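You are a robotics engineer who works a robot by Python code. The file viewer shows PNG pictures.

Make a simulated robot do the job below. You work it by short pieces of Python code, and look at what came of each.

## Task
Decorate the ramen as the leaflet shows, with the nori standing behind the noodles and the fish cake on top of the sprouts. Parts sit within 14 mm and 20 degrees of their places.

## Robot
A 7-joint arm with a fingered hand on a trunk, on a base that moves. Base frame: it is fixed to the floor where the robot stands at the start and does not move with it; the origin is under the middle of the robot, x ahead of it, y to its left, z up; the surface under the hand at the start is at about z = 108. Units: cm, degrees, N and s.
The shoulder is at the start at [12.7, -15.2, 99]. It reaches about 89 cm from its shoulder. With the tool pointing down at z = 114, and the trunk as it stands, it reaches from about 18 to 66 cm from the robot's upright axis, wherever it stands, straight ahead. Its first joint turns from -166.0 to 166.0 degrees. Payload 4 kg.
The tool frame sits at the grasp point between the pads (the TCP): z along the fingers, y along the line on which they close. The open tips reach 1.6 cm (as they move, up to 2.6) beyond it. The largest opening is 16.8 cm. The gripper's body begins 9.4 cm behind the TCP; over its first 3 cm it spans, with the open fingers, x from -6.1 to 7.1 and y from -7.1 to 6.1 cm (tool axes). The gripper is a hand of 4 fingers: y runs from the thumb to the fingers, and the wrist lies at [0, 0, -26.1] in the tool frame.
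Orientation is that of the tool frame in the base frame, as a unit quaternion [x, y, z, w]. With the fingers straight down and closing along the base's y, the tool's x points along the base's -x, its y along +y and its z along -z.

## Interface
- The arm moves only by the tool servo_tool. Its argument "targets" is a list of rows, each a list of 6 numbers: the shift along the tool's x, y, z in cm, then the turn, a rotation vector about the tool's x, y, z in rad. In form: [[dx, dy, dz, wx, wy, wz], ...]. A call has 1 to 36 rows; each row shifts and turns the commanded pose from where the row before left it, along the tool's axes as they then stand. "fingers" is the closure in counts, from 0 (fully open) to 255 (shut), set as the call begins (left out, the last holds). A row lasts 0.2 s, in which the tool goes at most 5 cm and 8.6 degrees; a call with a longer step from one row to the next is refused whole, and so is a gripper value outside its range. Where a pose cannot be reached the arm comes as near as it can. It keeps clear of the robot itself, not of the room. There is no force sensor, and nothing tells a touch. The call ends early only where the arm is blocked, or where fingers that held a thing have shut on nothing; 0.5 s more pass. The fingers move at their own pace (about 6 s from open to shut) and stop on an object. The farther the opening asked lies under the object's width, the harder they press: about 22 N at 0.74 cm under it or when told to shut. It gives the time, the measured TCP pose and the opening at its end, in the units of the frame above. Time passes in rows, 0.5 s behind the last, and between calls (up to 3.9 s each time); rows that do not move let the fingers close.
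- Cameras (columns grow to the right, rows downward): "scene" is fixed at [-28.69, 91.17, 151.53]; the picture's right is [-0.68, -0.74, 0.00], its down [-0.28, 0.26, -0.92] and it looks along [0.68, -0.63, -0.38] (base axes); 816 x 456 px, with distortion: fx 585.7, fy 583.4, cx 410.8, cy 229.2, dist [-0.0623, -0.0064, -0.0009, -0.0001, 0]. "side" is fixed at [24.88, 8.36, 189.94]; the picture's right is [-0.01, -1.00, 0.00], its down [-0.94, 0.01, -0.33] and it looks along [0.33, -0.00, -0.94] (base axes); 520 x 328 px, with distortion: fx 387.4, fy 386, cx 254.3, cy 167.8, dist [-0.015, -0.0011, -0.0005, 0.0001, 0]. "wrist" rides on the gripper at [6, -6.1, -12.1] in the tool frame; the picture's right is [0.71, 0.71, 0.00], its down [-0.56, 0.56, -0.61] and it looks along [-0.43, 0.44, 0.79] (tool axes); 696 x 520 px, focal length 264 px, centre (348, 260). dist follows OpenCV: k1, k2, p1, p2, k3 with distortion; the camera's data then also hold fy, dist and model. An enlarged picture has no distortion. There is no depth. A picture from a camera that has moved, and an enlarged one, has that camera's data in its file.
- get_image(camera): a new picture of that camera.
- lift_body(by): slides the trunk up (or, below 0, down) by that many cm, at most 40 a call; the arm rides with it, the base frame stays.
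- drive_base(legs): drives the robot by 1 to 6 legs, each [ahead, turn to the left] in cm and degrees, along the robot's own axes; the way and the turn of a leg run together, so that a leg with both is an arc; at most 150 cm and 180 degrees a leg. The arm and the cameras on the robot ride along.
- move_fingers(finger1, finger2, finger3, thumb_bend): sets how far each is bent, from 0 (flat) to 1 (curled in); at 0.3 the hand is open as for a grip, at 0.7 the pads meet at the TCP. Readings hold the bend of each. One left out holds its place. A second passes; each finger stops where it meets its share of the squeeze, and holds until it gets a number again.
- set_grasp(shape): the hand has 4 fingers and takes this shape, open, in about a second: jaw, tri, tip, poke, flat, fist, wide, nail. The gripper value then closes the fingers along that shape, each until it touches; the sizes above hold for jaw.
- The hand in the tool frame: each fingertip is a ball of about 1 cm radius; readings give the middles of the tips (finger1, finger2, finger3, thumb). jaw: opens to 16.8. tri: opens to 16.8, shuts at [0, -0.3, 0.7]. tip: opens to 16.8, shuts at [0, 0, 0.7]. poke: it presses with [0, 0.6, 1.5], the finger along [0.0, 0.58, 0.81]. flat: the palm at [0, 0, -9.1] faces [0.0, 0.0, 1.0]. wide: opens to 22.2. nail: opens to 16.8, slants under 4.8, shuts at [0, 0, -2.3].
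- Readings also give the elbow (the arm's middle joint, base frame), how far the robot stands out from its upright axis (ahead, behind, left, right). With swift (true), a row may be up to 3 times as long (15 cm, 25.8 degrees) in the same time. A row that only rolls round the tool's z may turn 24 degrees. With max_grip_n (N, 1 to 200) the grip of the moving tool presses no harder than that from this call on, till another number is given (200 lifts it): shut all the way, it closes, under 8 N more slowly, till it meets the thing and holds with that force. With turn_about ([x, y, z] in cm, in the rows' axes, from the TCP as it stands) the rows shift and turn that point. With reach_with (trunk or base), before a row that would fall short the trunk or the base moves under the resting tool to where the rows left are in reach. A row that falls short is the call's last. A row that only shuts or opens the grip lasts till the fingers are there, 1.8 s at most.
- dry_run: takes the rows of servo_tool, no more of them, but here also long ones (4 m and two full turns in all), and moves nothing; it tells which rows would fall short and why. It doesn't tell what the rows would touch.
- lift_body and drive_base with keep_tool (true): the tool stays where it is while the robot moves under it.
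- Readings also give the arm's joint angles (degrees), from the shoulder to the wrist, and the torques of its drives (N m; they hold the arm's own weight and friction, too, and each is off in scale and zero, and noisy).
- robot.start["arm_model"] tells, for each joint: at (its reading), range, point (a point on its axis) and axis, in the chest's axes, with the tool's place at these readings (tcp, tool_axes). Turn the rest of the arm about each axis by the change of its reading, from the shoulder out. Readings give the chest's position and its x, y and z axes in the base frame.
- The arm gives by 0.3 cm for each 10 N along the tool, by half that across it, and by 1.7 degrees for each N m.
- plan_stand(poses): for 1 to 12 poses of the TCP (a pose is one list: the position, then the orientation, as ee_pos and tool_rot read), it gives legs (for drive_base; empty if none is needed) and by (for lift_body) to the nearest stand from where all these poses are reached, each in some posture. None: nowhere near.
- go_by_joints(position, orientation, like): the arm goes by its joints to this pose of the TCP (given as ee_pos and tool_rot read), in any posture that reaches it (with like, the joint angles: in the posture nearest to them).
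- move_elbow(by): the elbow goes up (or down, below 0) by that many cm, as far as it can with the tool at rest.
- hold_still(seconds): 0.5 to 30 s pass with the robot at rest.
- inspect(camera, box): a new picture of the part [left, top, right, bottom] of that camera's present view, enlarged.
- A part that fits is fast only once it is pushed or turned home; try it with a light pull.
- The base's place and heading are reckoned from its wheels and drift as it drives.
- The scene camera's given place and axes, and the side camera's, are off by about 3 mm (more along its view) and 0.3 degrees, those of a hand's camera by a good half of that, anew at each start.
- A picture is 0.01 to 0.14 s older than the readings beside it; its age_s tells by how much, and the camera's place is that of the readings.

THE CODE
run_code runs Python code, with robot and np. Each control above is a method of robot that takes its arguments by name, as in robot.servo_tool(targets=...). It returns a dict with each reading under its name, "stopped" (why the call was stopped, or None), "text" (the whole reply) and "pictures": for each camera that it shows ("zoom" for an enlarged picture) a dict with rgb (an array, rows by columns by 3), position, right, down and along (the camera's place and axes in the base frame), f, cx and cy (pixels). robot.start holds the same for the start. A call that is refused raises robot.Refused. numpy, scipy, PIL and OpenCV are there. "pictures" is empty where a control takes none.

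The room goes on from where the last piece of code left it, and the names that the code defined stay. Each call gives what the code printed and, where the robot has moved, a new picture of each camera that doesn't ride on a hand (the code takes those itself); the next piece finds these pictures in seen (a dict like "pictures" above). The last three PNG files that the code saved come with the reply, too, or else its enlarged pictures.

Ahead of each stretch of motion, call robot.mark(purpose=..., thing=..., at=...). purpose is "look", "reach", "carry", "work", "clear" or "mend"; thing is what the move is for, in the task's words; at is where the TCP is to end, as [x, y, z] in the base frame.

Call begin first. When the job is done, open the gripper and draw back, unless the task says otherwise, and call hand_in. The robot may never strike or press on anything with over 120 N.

Request:
begin()

```text
The code runs in /workdir/runs/start0.
time_s: 0.0
ee_pos: [39.55, -25.93, 111.12]
tool_rot: [0.0, 1.0, -0.001, 0.0]
finger_gap: 16.77
shape: jaw
bend: [0.3, 0.3, 0.3, 0.3]
fingertips: [[9.31, -0.08, 0.66], [0.0, 9.28, 0.68], [-9.28, -0.08, 0.73], [0.07, -9.3, 0.78]]
joint angles: [66.2, -40.8, -6.7, 96.5, -14.4, 90.2, -101.0]
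joint torques: [-0.28, -0.1, -6.24, -6.95, 0.03, 0.05, 0.01]
elbow: [13.05, -15.33, 133.39]
trunk travel left (down, up): [-55.4, 3.6]
robot x, y, heading: [0.06, -0.19, 0.1]
stands out: [50.1, 25.5, 26.7, 36.5]
chest position: [0.13, 0.04, 107.02]
chest axes: [[1.0, 0.0, 0.0], [0.0, 1.0, 0.0], [0.0, 0.0, 1.0]]
at 0 s; pictures: scene, side
```

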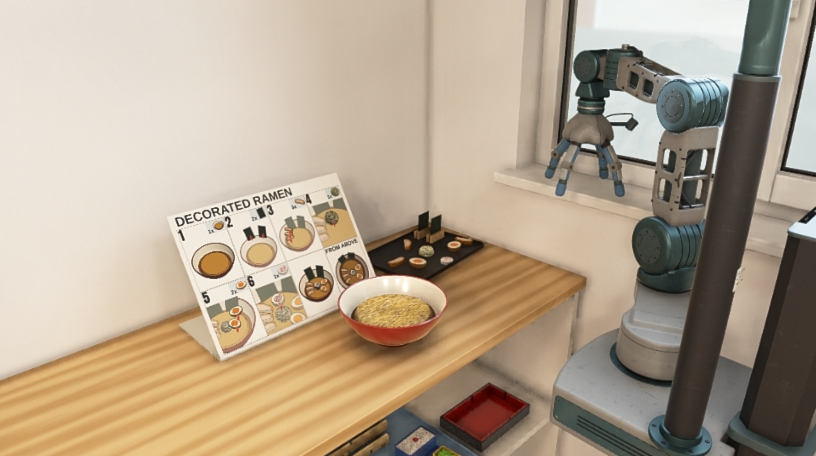

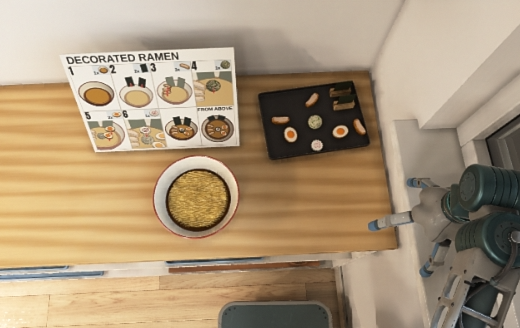

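```python
print(robot.start.keys())
print(robot.start['arm_model'])
r=robot.inspect(camera='scene',box=[160,165,390,370])
print({k:v for k,v in r['pictures']['zoom'].items() if k!='rgb'}, r['pictures']['zoom']['rgb'].shape)
r=robot.inspect(camera='side',box=[55,40,250,160])
r=robot.inspect(camera='side',box=[250,70,380,170])
```

```text
dict_keys(['stopped', 'text', 'time_s', 'ee_pos', 'tool_rot', 'finger_gap', 'shape', 'bend', 'fingertips', 'joint angles', 'joint torques', 'elbow', 'trunk travel left (down, up)', 'robot x, y, heading', 'stands out', 'chest position', 'chest axes', 'pictures', 'arm_model'])
{'at': [66.21, -40.76, -6.74, 96.51, -14.44, 90.22, -101.02], 'range': [[-164.0, 164.0], [-135.0, 135.0], [-84.0, 118.0], [2.0, 147.0], [-84.0, 84.0], [-115.0, 115.0], [-172.0, 172.0]], 'point': [[6.0, 0.0, -15.97], [12.7, -15.18, -7.97], [12.7, -15.18, 0.01], [13.14, -15.39, 26.48], [32.23, -24.48, 30.15], [39.58, -25.91, 30.18], [39.58, -25.92, 23.18]], 'axis': [[0.0, 0.0, -1.0], [0.0, 0.0, -1.0], [0.4298, 0.9029, 0.0], [0.4298, 0.9029, 0.0], [0.0035, -0.0017, -1.0], [0.191, 0.9816, -0.001], [-0.0003, -0.001, -1.0]], 'slides': [False, False, False, False, False, False, False], 'tcp': [39.57, -25.94, 4.1], 'tool_axes': [[-1.0, -0.0001, 0.0003], [-0.0001, 1.0, -0.001], [-0.0003, -0.001, -1.0]]}
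{'position': array([-28.69,  91.17, 151.53]), 'right': array([-0.6764, -0.7365,  0.    ]), 'down': array([-0.2801,  0.2572, -0.9249]), 'along': array([ 0.6812, -0.6256, -0.3803]), 'f': 1268.1, 'cx': 706.5, 'cy': 141.1, 'age_s': 0.111} (453, 816, 3)
at 0 s; pictures: 002_zoom.png, 003_zoom.png, 004_zoom.png
```

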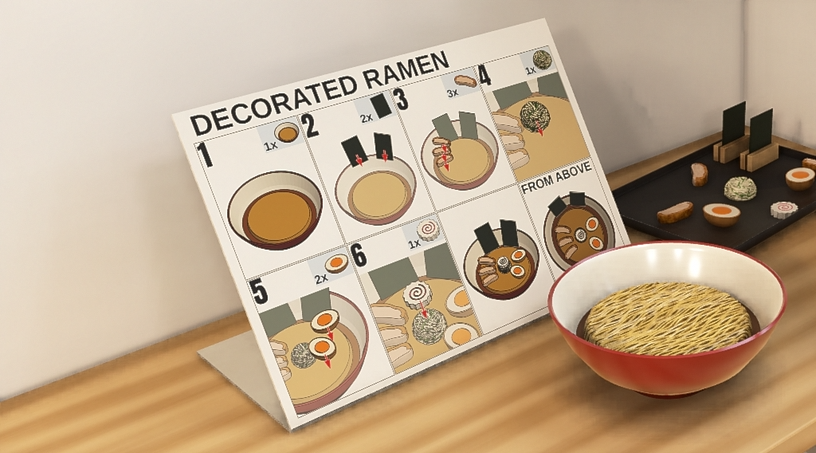

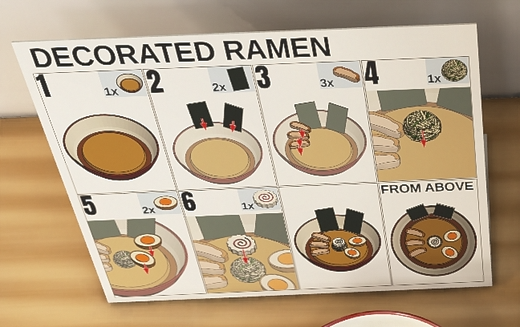

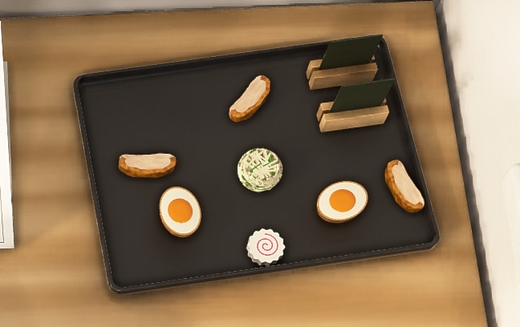

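```python
from PIL import Image
import cv2
def save(rgb,name,s=1):
    im=Image.fromarray(rgb.astype(np.uint8))
    if s!=1: im=im.resize((int(im.width*s),int(im.height*s)),Image.LANCZOS)
    im.save(name)
def zoom(cam,box,name=None,s=1):
    r=robot.inspect(camera=cam,box=box); p=r['pictures']['zoom']
    if name: save(p['rgb'],name,s)
    return p
za=zoom('side',[195,105,240,150],'a.png',2.5)
zb=zoom('scene',[325,235,380,295],'b.png',2)
zc=zoom('side',[160,105,205,150],'c.png',2.5)
```

```text
at 0 s; pictures: a.png, b.png, c.png
```

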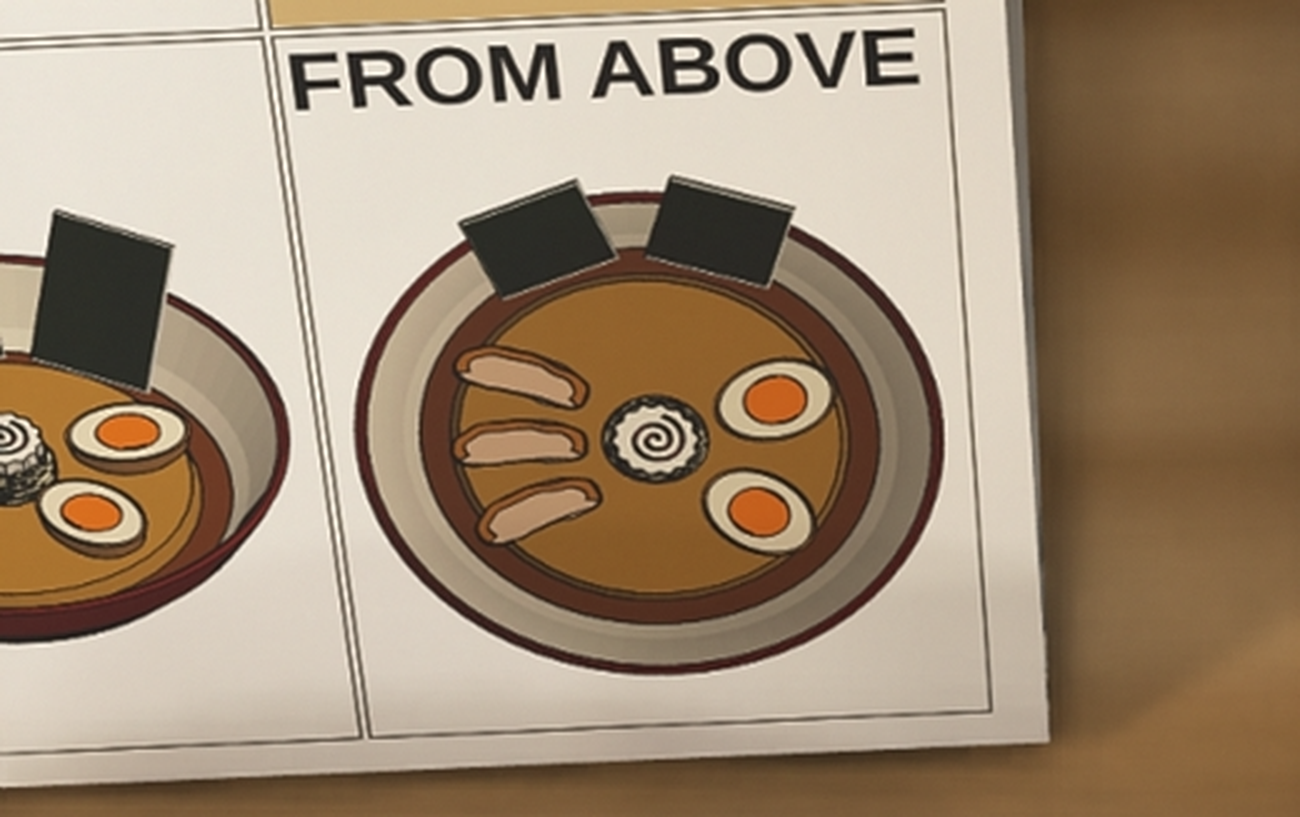

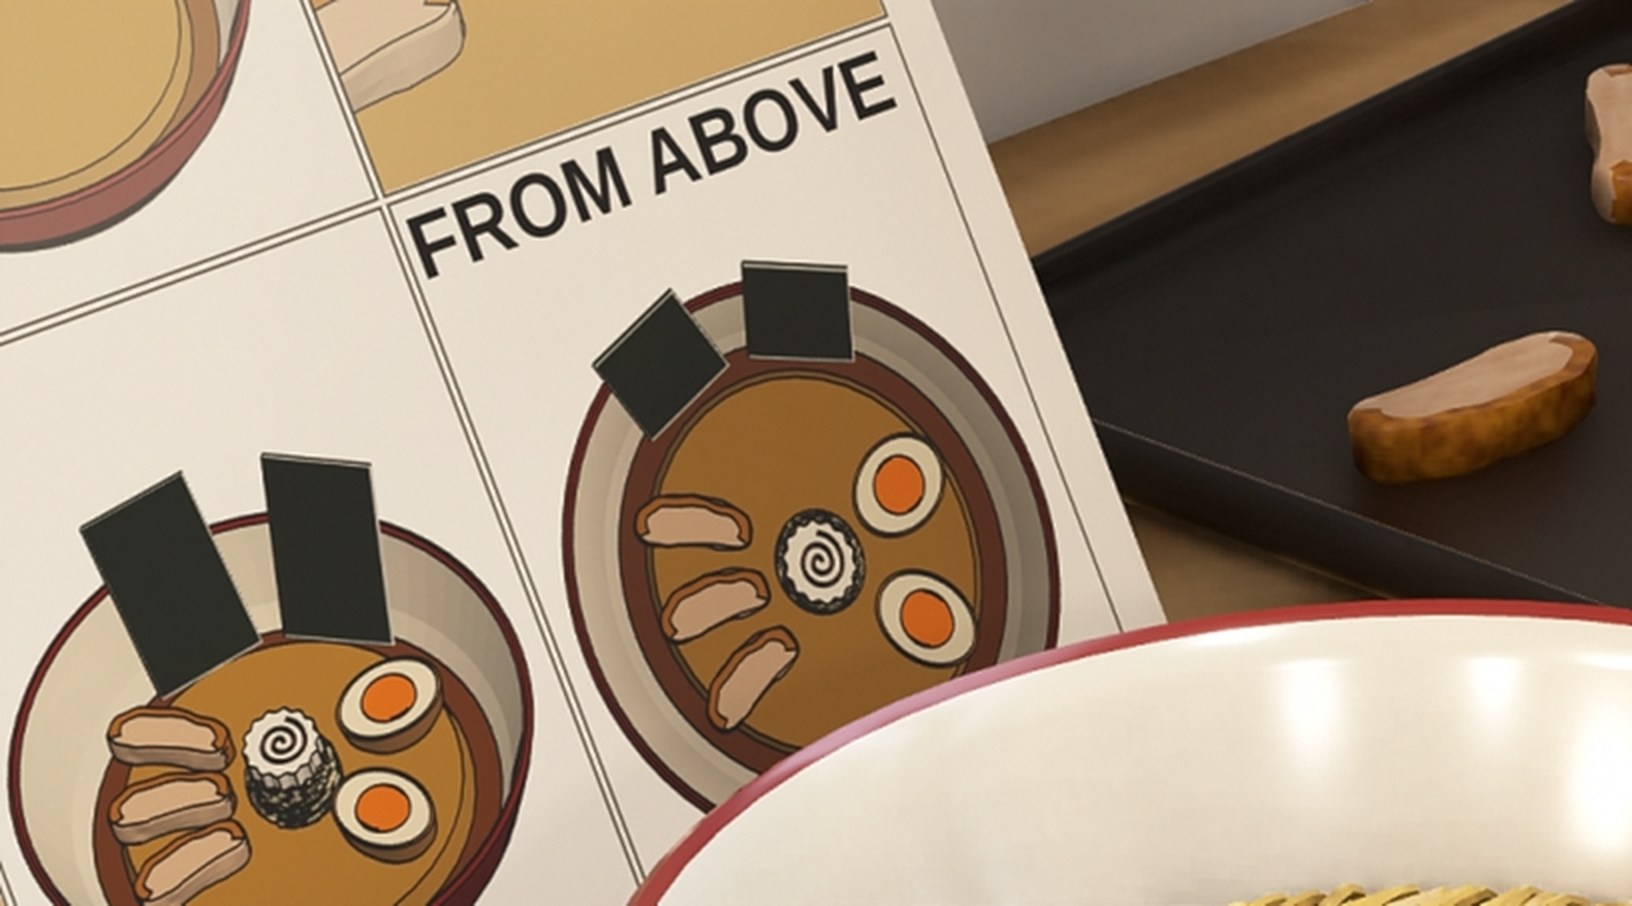

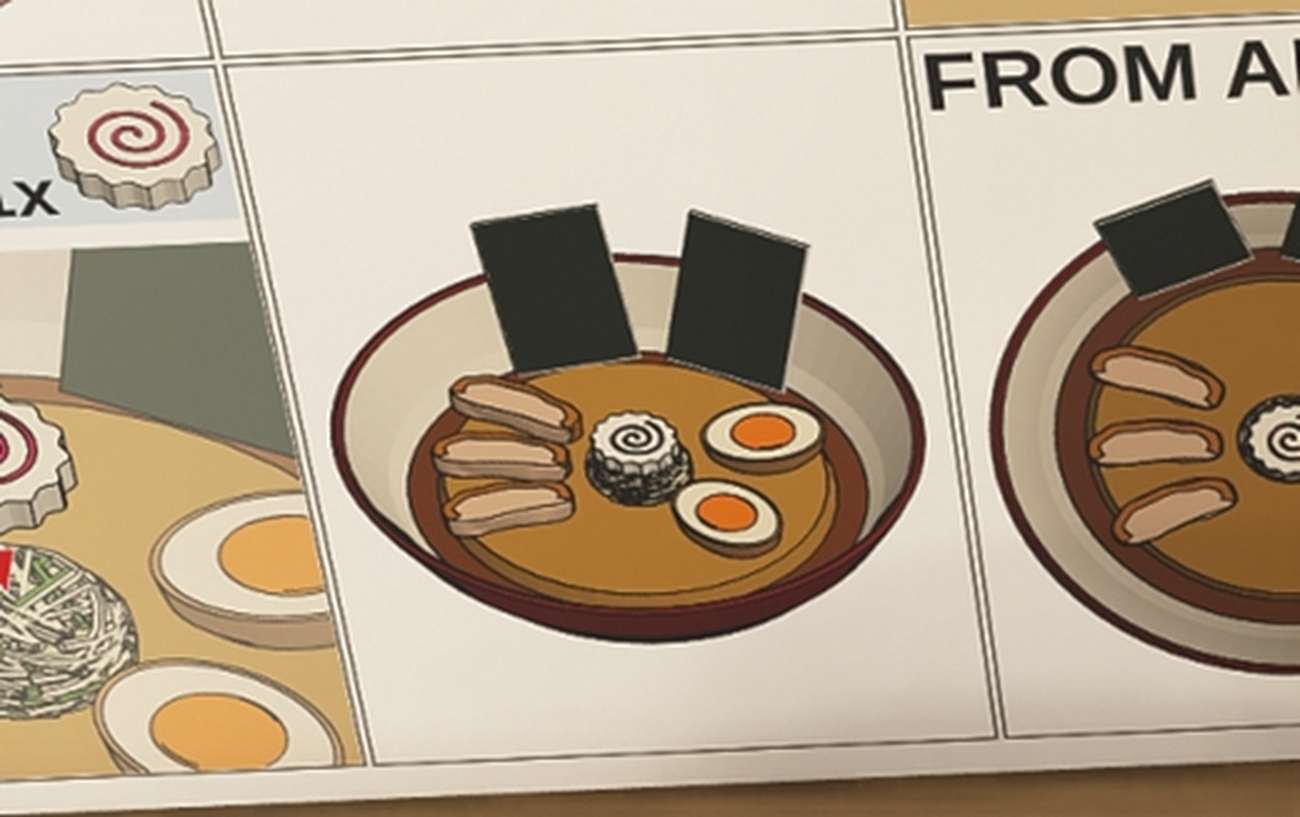

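```python
z1=zoom('side',[105,60,200,112],'a.png',2.5)
z2=zoom('scene',[222,195,322,275],'b.png',2)
z3=zoom('side',[80,105,170,155],'c.png',2.5)
```

```text
at 0 s; pictures: a.png, b.png, c.png
```

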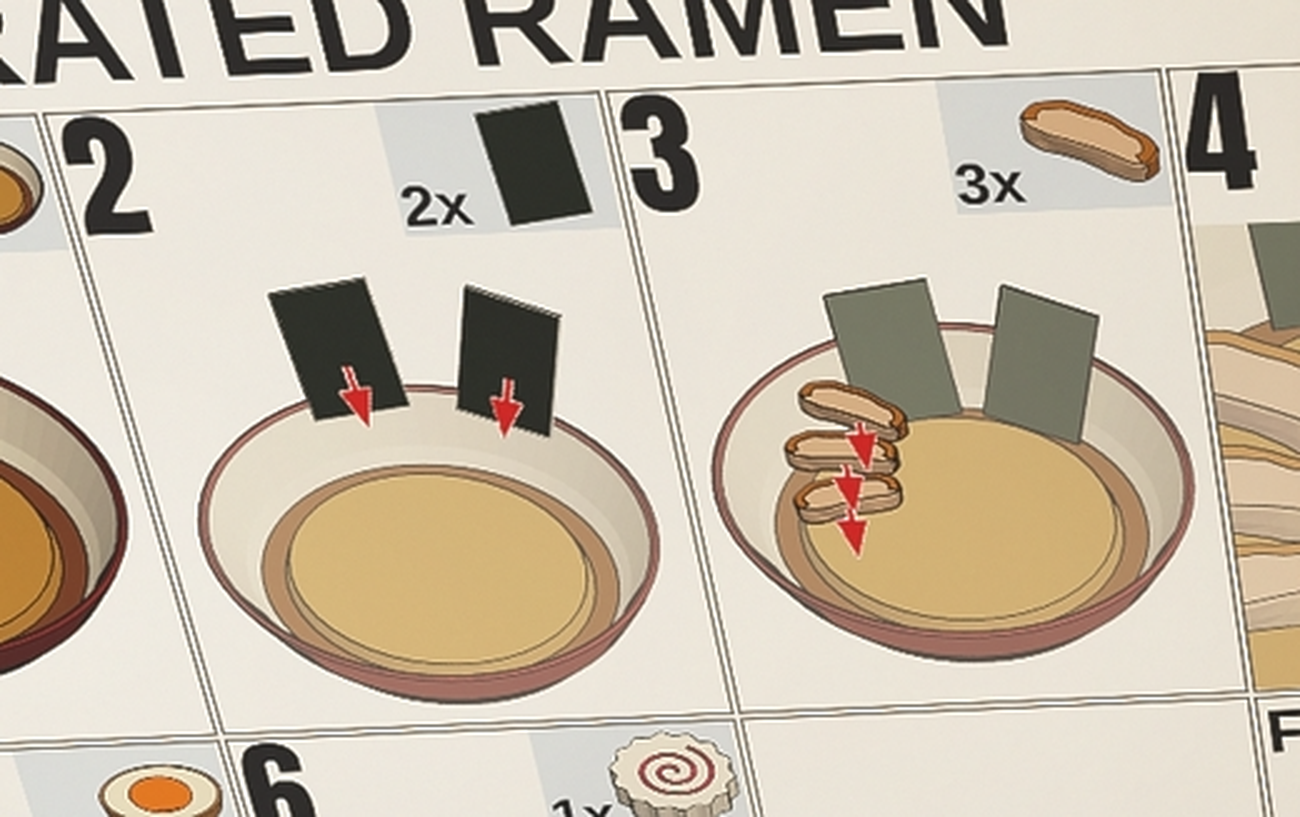

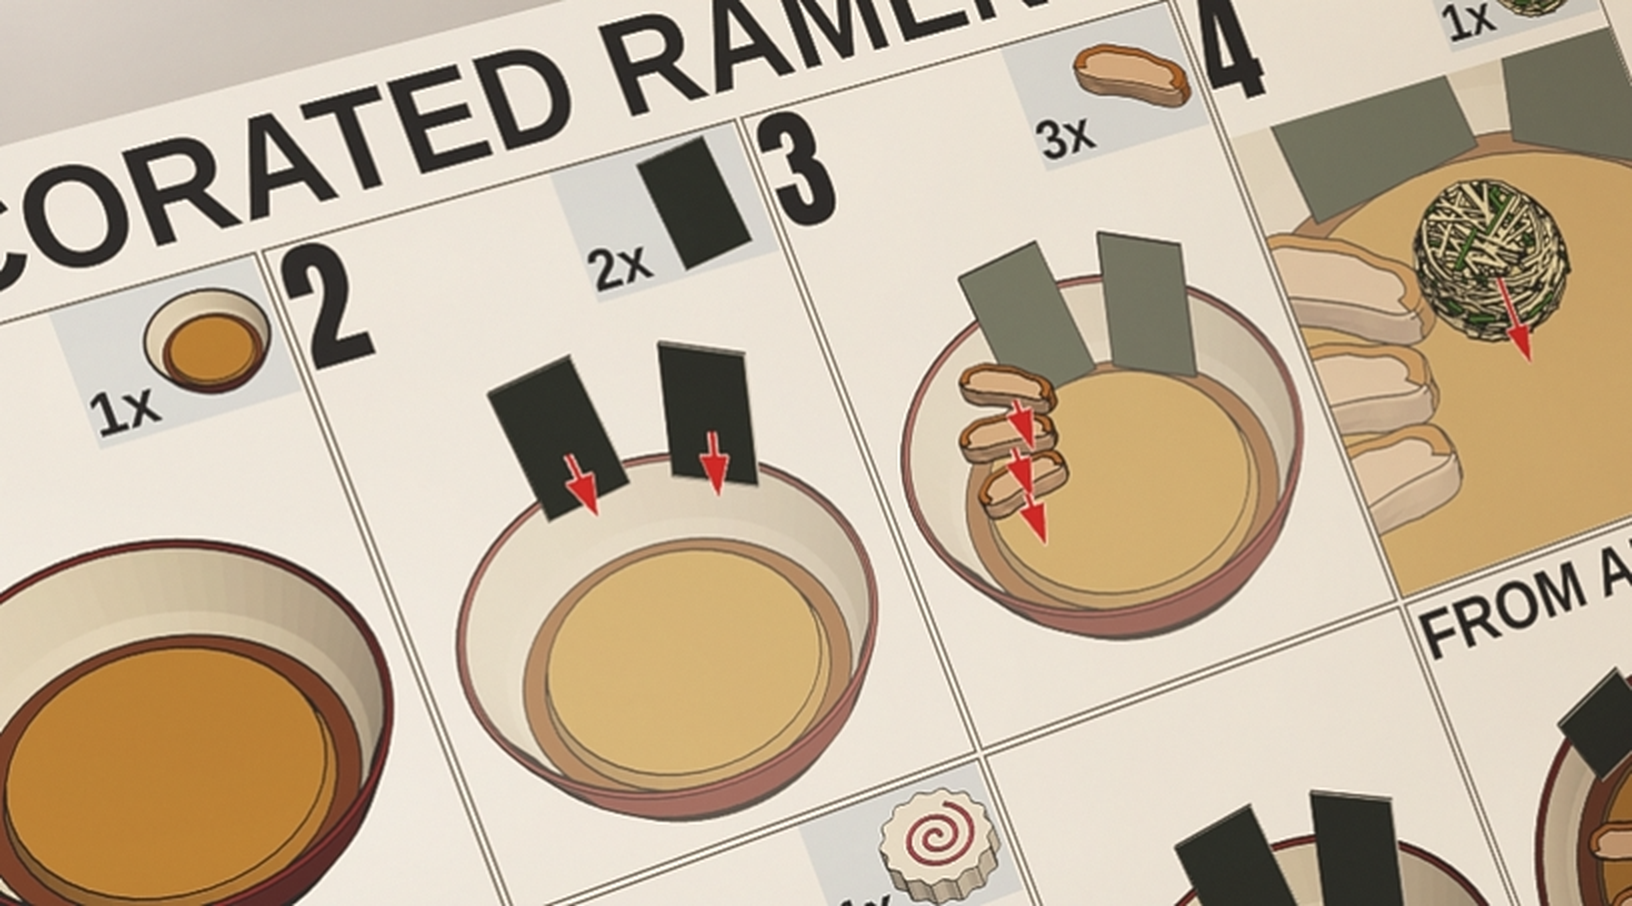

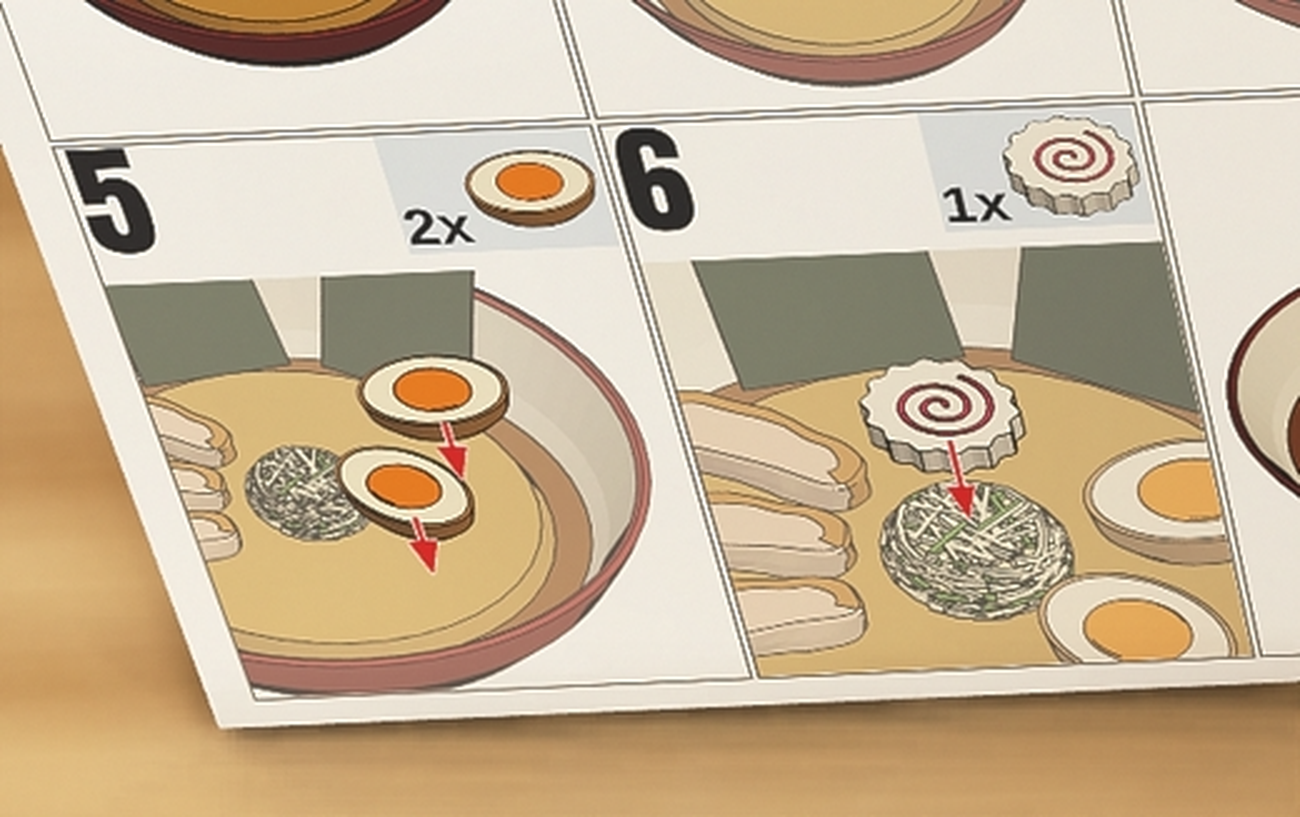

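```python
zbs=zoom('side',[140,148,255,245],'a.png',2.5)
zbc=zoom('scene',[330,265,455,355],'b.png',2)
ztc=zoom('scene',[365,205,490,280],'c.png',2)
```

```text
at 0 s; pictures: a.png, b.png, c.png
```

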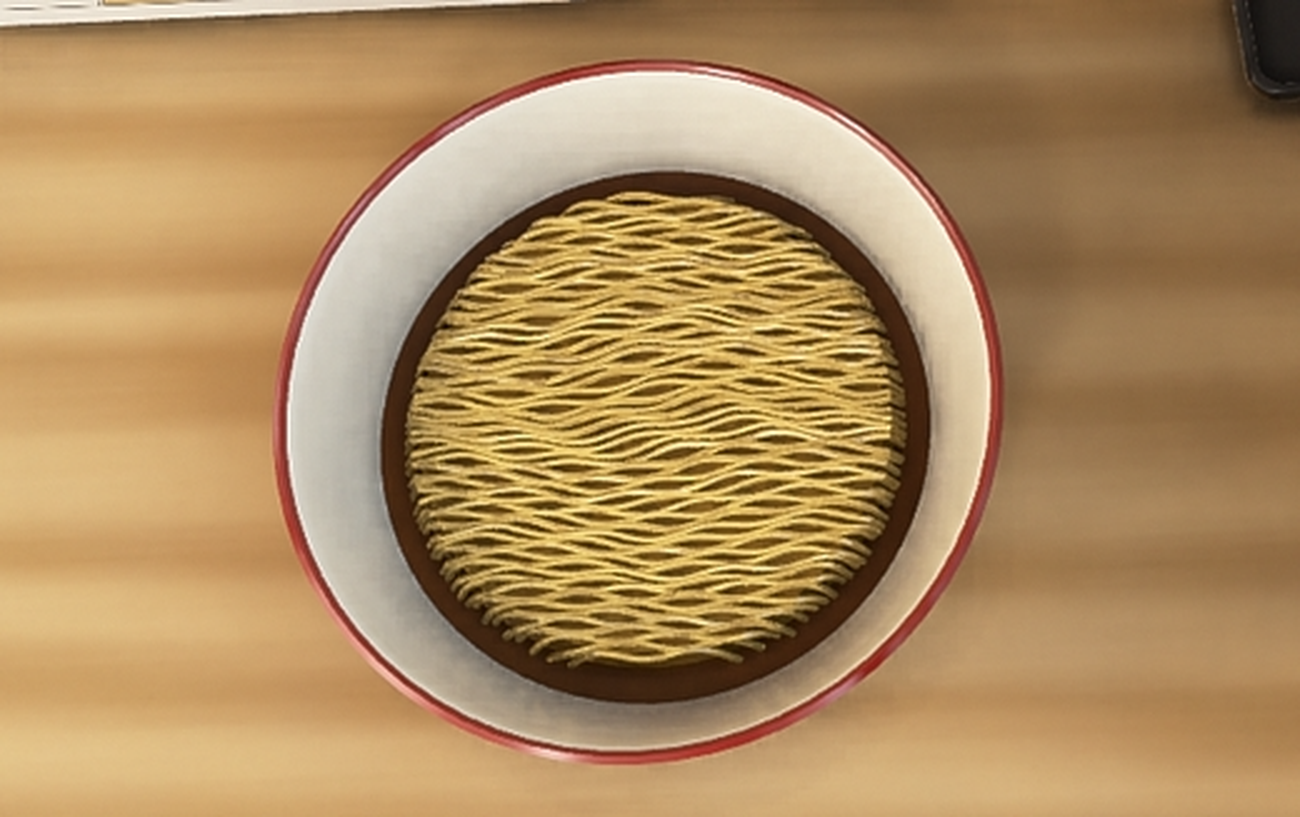

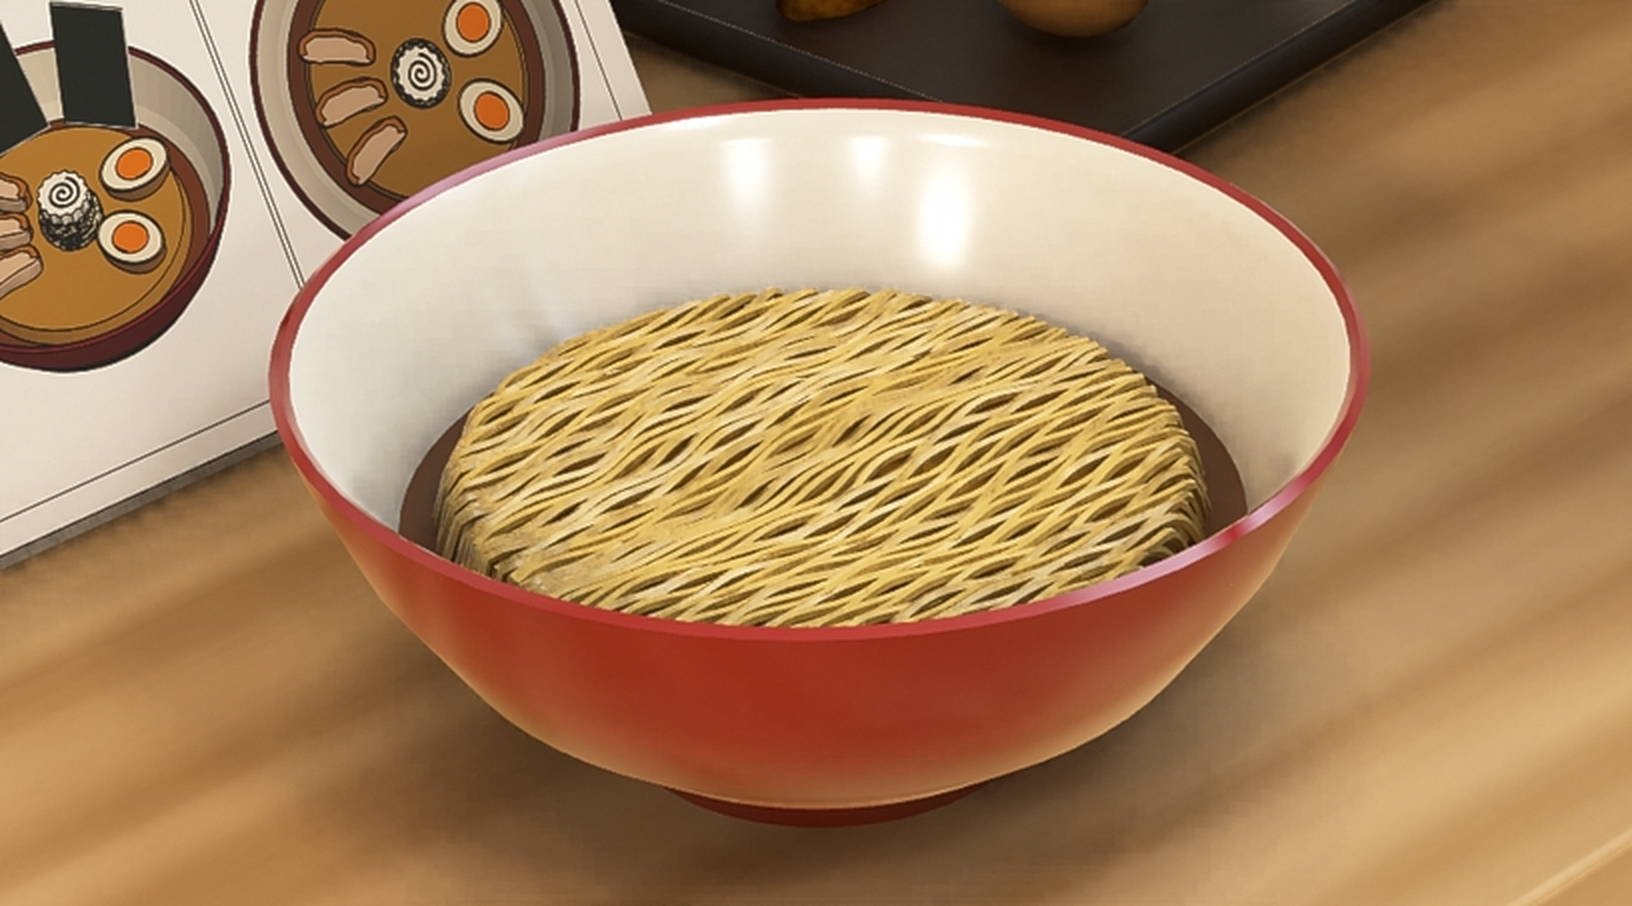

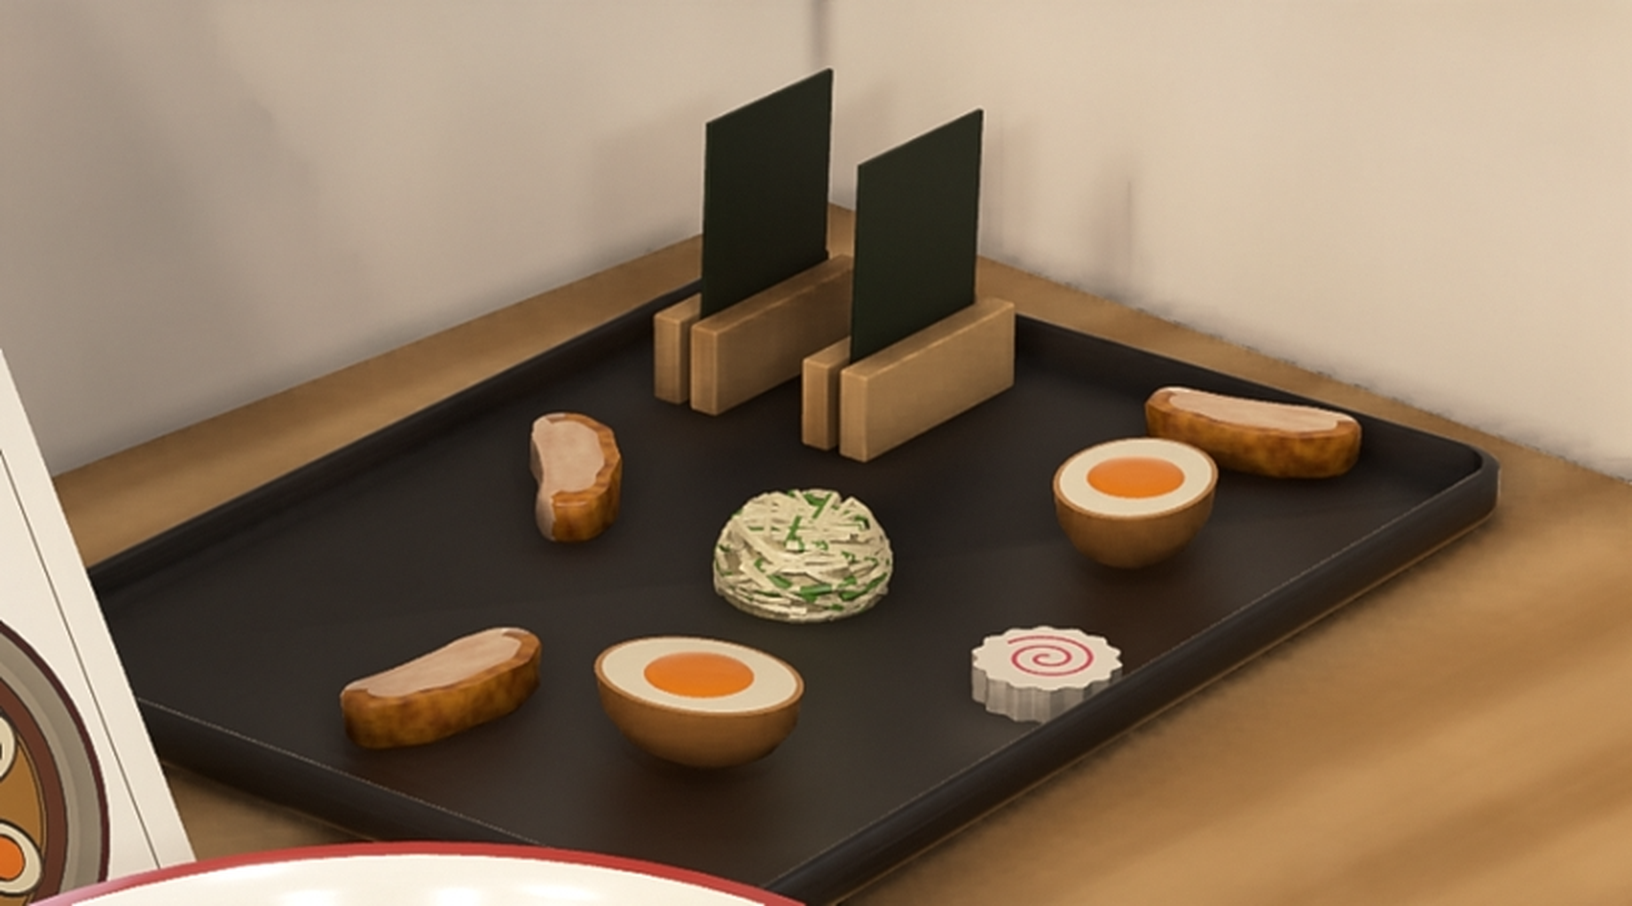

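```python
zts=zoom('side',[255,75,375,165],'a.png',3)
zns=zoom('side',[320,75,370,120],'b.png',2.5)
znc=zoom('scene',[405,205,455,250],'c.png',2)
for p in (zts,zns,znc,ztc,zbs,zbc): print({k:v for k,v in p.items() if k in('f','cx','cy')}, p['rgb'].shape)
print({k:v for k,v in robot.start['pictures']['side'].items() if k!='rgb'})
```

```text
{'f': 1400.4, 'cx': 40.1, 'cy': 337.3} (327, 520, 3)
{'f': 2803.4, 'cx': -397.3, 'cy': 674.7} (327, 520, 3)
{'f': 5867.5, 'cx': 215.5, 'cy': 243.3} (453, 816, 3)
{'f': 3516.5, 'cx': 307.5, 'cy': 145.8} (453, 816, 3)
{'f': 1299.6, 'cx': 451.0, 'cy': 66.7} (327, 520, 3)
{'f': 2914.4, 'cx': 499.5, 'cy': -178.9} (453, 816, 3)
{'position': array([ 24.88,   8.36, 189.94]), 'right': array([-0.0122, -0.9999,  0.    ]), 'down': array([-0.944 ,  0.0115, -0.3299]), 'along': array([ 0.3298, -0.004 , -0.944 ]), 'f': 387.4, 'cx': 254.3, 'cy': 167.8, 'fy': 386.0, 'dist': array([-0.015 , -0.0011, -0.0005,  0.0001,  0.    ]), 'model': 'radial', 'age_s': 0.102}
at 0 s; pictures: a.png, b.png, c.png
```

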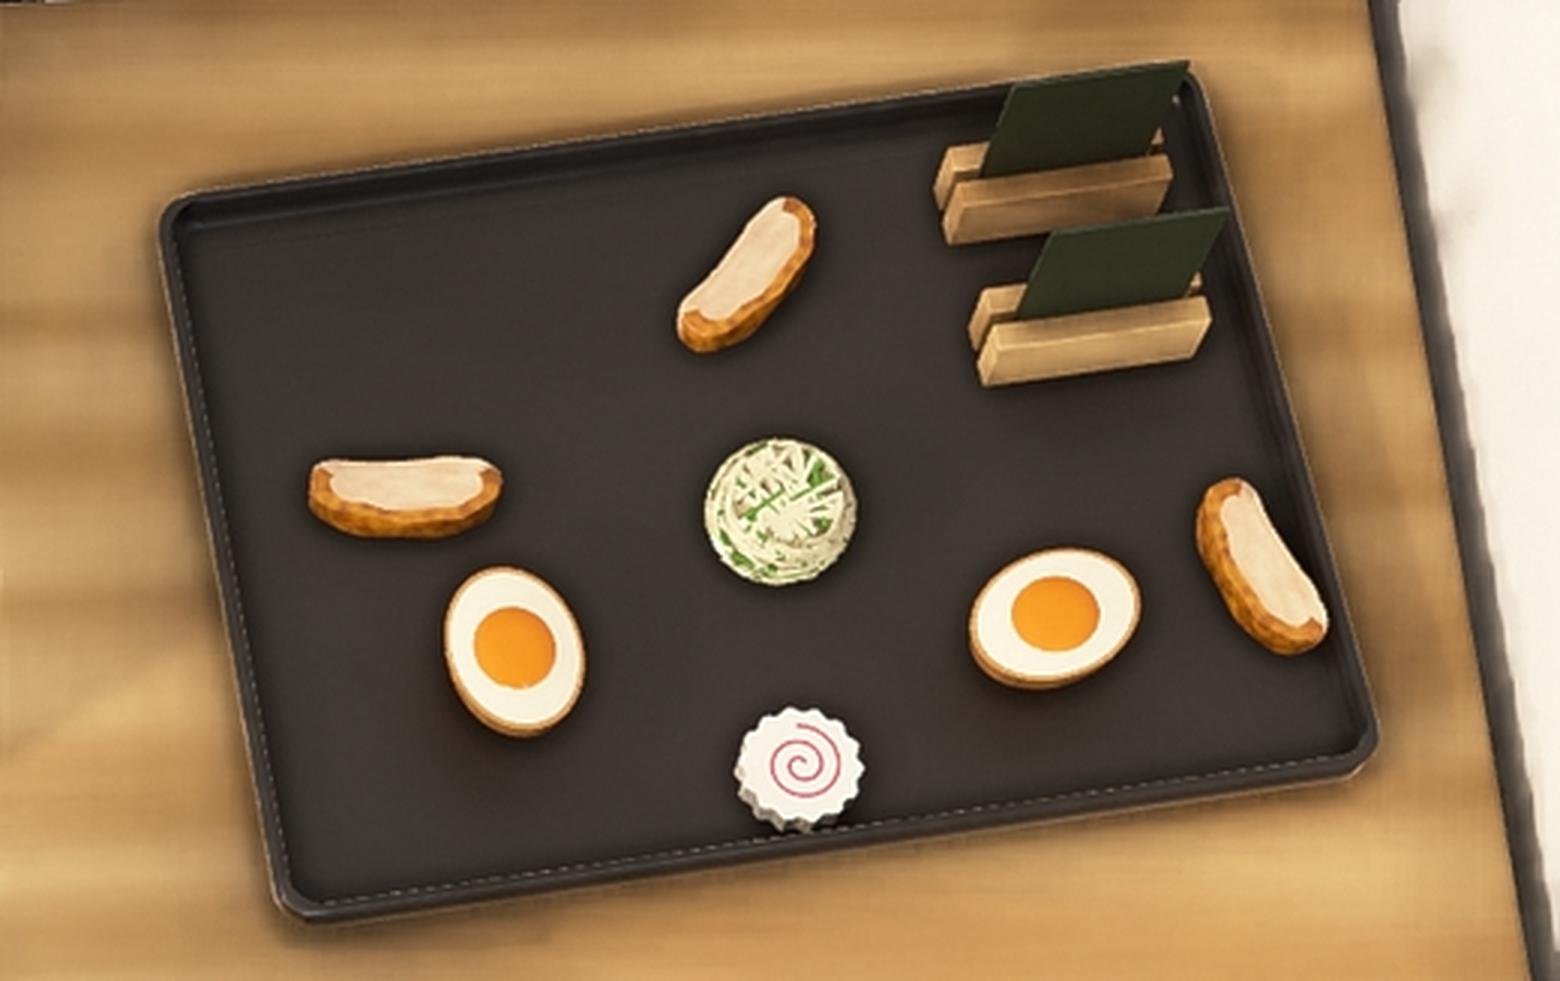

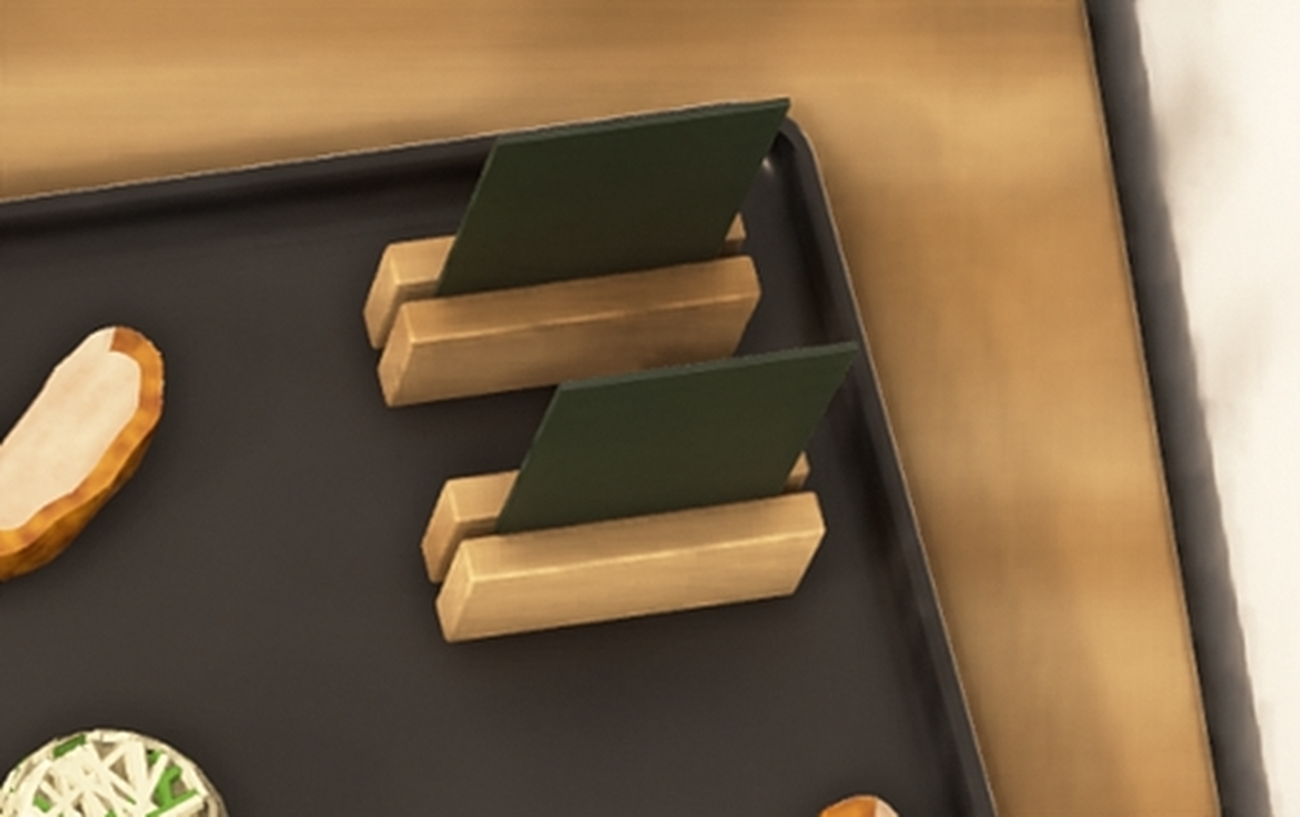

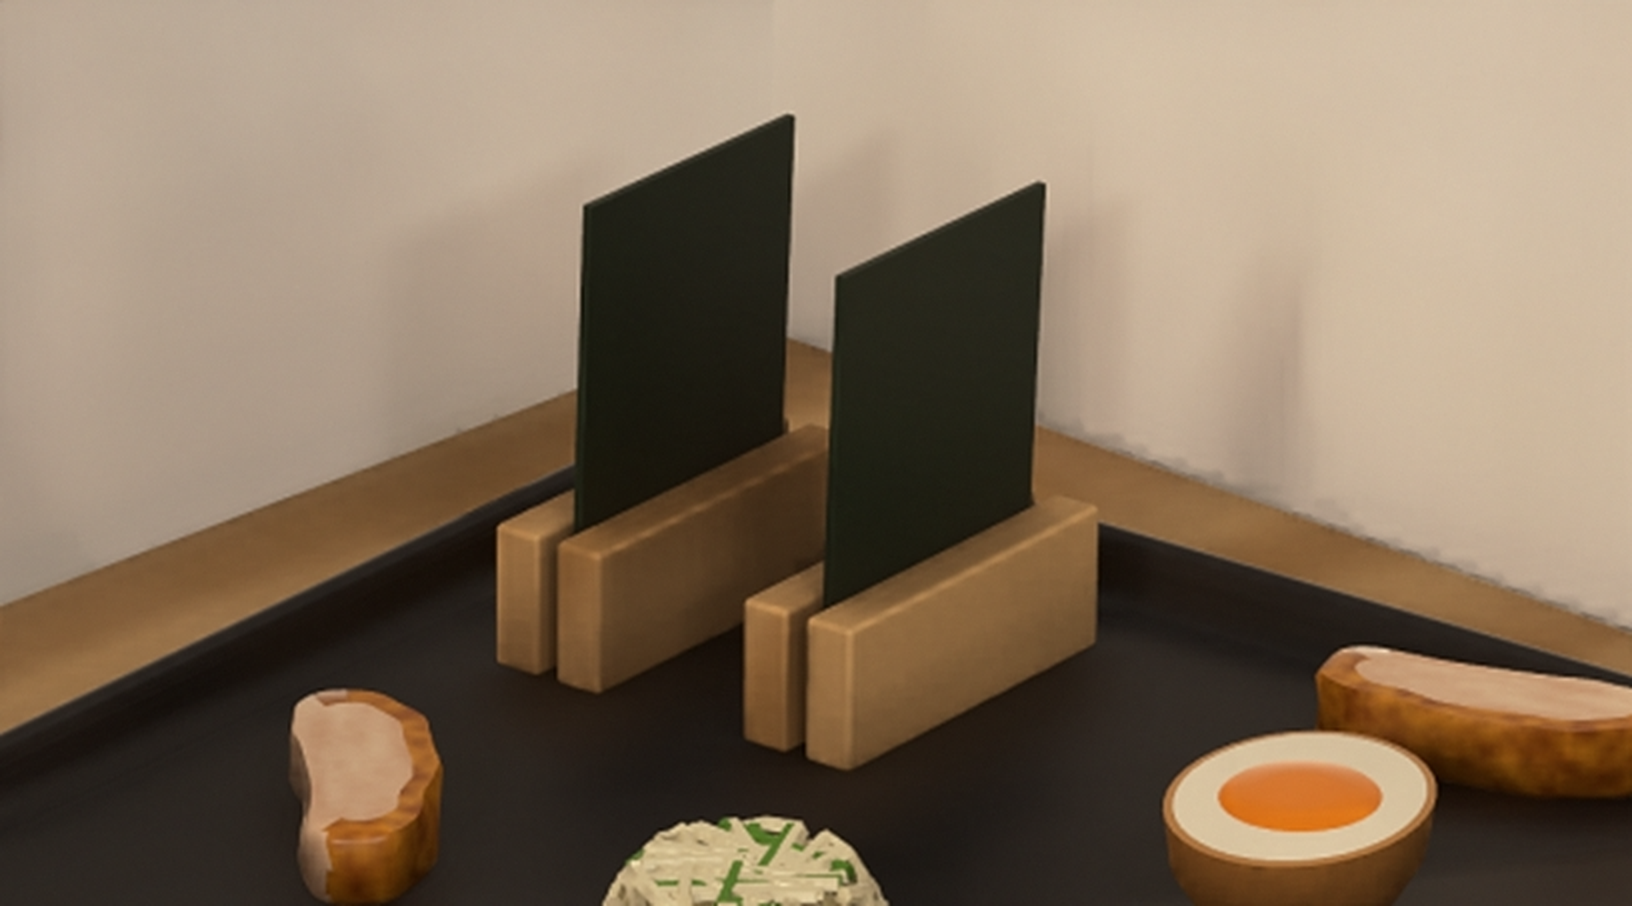

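```python
np.set_printoptions(precision=2,suppress=True,linewidth=150)
def ray(p,U,V,s=1):
    u=U/s; v=V/s
    x=(u-p['cx'])/p['f']; y=(v-p['cy'])/p.get('fy',p['f'])
    if 'dist' in p and p['dist'] is not None:
        K=np.array([[p['f'],0,p['cx']],[0,p['fy'],p['cy']],[0,0,1.]])
        x,y=cv2.undistortPoints(np.array([[[u,v]]],float),K,np.array(p['dist'],float))[0,0]
    d=np.array(p['right'])*x+np.array(p['down'])*y+np.array(p['along'])
    return np.array(p['position'],float),d/np.linalg.norm(d)
def tri(*rays):
    A=np.zeros((3,3));b=np.zeros(3)
    for o,d in rays:
        M=np.eye(3)-np.outer(d,d);A+=M;b+=M@o
    X=np.linalg.solve(A,b)
    e=[np.linalg.norm(np.cross(X-o,d)) for o,d in rays]
    return X,np.array(e)
def onz(r,z):
    o,d=r; return o+d*(z-o[2])/d[2]
def proj(p,X,s=1):
    X=np.atleast_2d(X)-np.array(p['position'])
    x=X@np.array(p['right']);y=X@np.array(p['down']);z=X@np.array(p['along'])
    x=x/z;y=y/z
    if 'dist' in p and p['dist'] is not None:
        k1,k2,p1,p2,k3=p['dist'];r2=x*x+y*y;g=1+k1*r2+k2*r2**2+k3*r2**3
        x,y=x*g+2*p1*x*y+p2*(r2+2*x*x), y*g+p1*(r2+2*y*y)+2*p2*x*y
    return np.stack([(x*p['f']+p['cx'])*s,(y*p.get('fy',p['f'])+p['cy'])*s],1)
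pairs={'noriFar TL':((497,140),(586,206)),'noriFar TR':((789,100),(792,115)),'noriNear TL':((561,383),(838,276)),'noriNear TR':((854,343),(1043,183)),
'holderNear front TL':((472,574),(851,629)),'holderNear front BL':((447,641),(850,770)),'holderNear TR':((826,527),(1097,507)),'holderNear BR':((794,593),(1096,643)),
'holderFar TL':((414,341),(601,553)),'holderFar BL':((390,407),(600,693))}
for k,(a,b) in pairs.items():
    print(k,*tri(ray(zns,*a,2.5),ray(znc,*b,2)))
pairs={'eggL yolk':((515,647),(699,675)),'eggR yolk':((1055,613),(1135,478)),'fish':((801,764),(1047,657)),'sprout top':((787,497),(803,515))}
for k,(a,b) in pairs.items():
    print(k,*tri(ray(zts,*a,3),ray(ztc,*b,2)))
```

```text
noriFar TL [ 85.36 -16.47  91.42] [0.09 0.09]
noriFar TR [ 86.06 -21.25  91.41] [0.09 0.09]
noriNear TL [ 80.88 -17.12  91.47] [0.09 0.09]
noriNear TR [ 81.54 -21.86  91.46] [0.11 0.11]
holderNear front TL [ 80.13 -16.66  86.45] [0.15 0.15]
holderNear front BL [ 80.05 -16.64  84.29] [0.12 0.12]
holderNear TR [ 81.02 -22.6   86.37] [0.1 0.1]
holderNear BR [ 80.93 -22.57  84.26] [0.09 0.09]
holderFar TL [ 84.57 -16.03  86.42] [0.11 0.11]
holderFar BL [ 84.57 -16.03  84.22] [0.1 0.1]
eggL yolk [71.31 -2.94 86.17] [0.15 0.15]
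eggR yolk [ 72.19 -17.58  86.13] [0.1 0.1]
fish [ 68.22 -10.59  85.21] [0.12 0.12]
sprout top [ 75.79 -10.52  86.14] [0.05 0.05]
at 0 s; pictures: none, as the robot has not moved
```

```python
zws=zoom('side',[330,40,520,290],'a.png',3)
zwc=zoom('scene',[400,90,680,310],'b.png',2)
w0=robot.get_image(camera='wrist')['pictures']['wrist']; save(w0['rgb'],'c.png',2)
print({k:v for k,v in w0.items() if k!='rgb'})
```

```text
{'position': array([ 33.67, -32.2 , 123.3 ]), 'right': array([-0.71,  0.71, -0.  ]), 'down': array([0.56, 0.56, 0.61]), 'along': array([ 0.43,  0.43, -0.79]), 'f': 264.2, 'cx': 348.0, 'cy': 260.0, 'age_s': 0.114}
at 0 s; pictures: a.png, b.png, c.png
```

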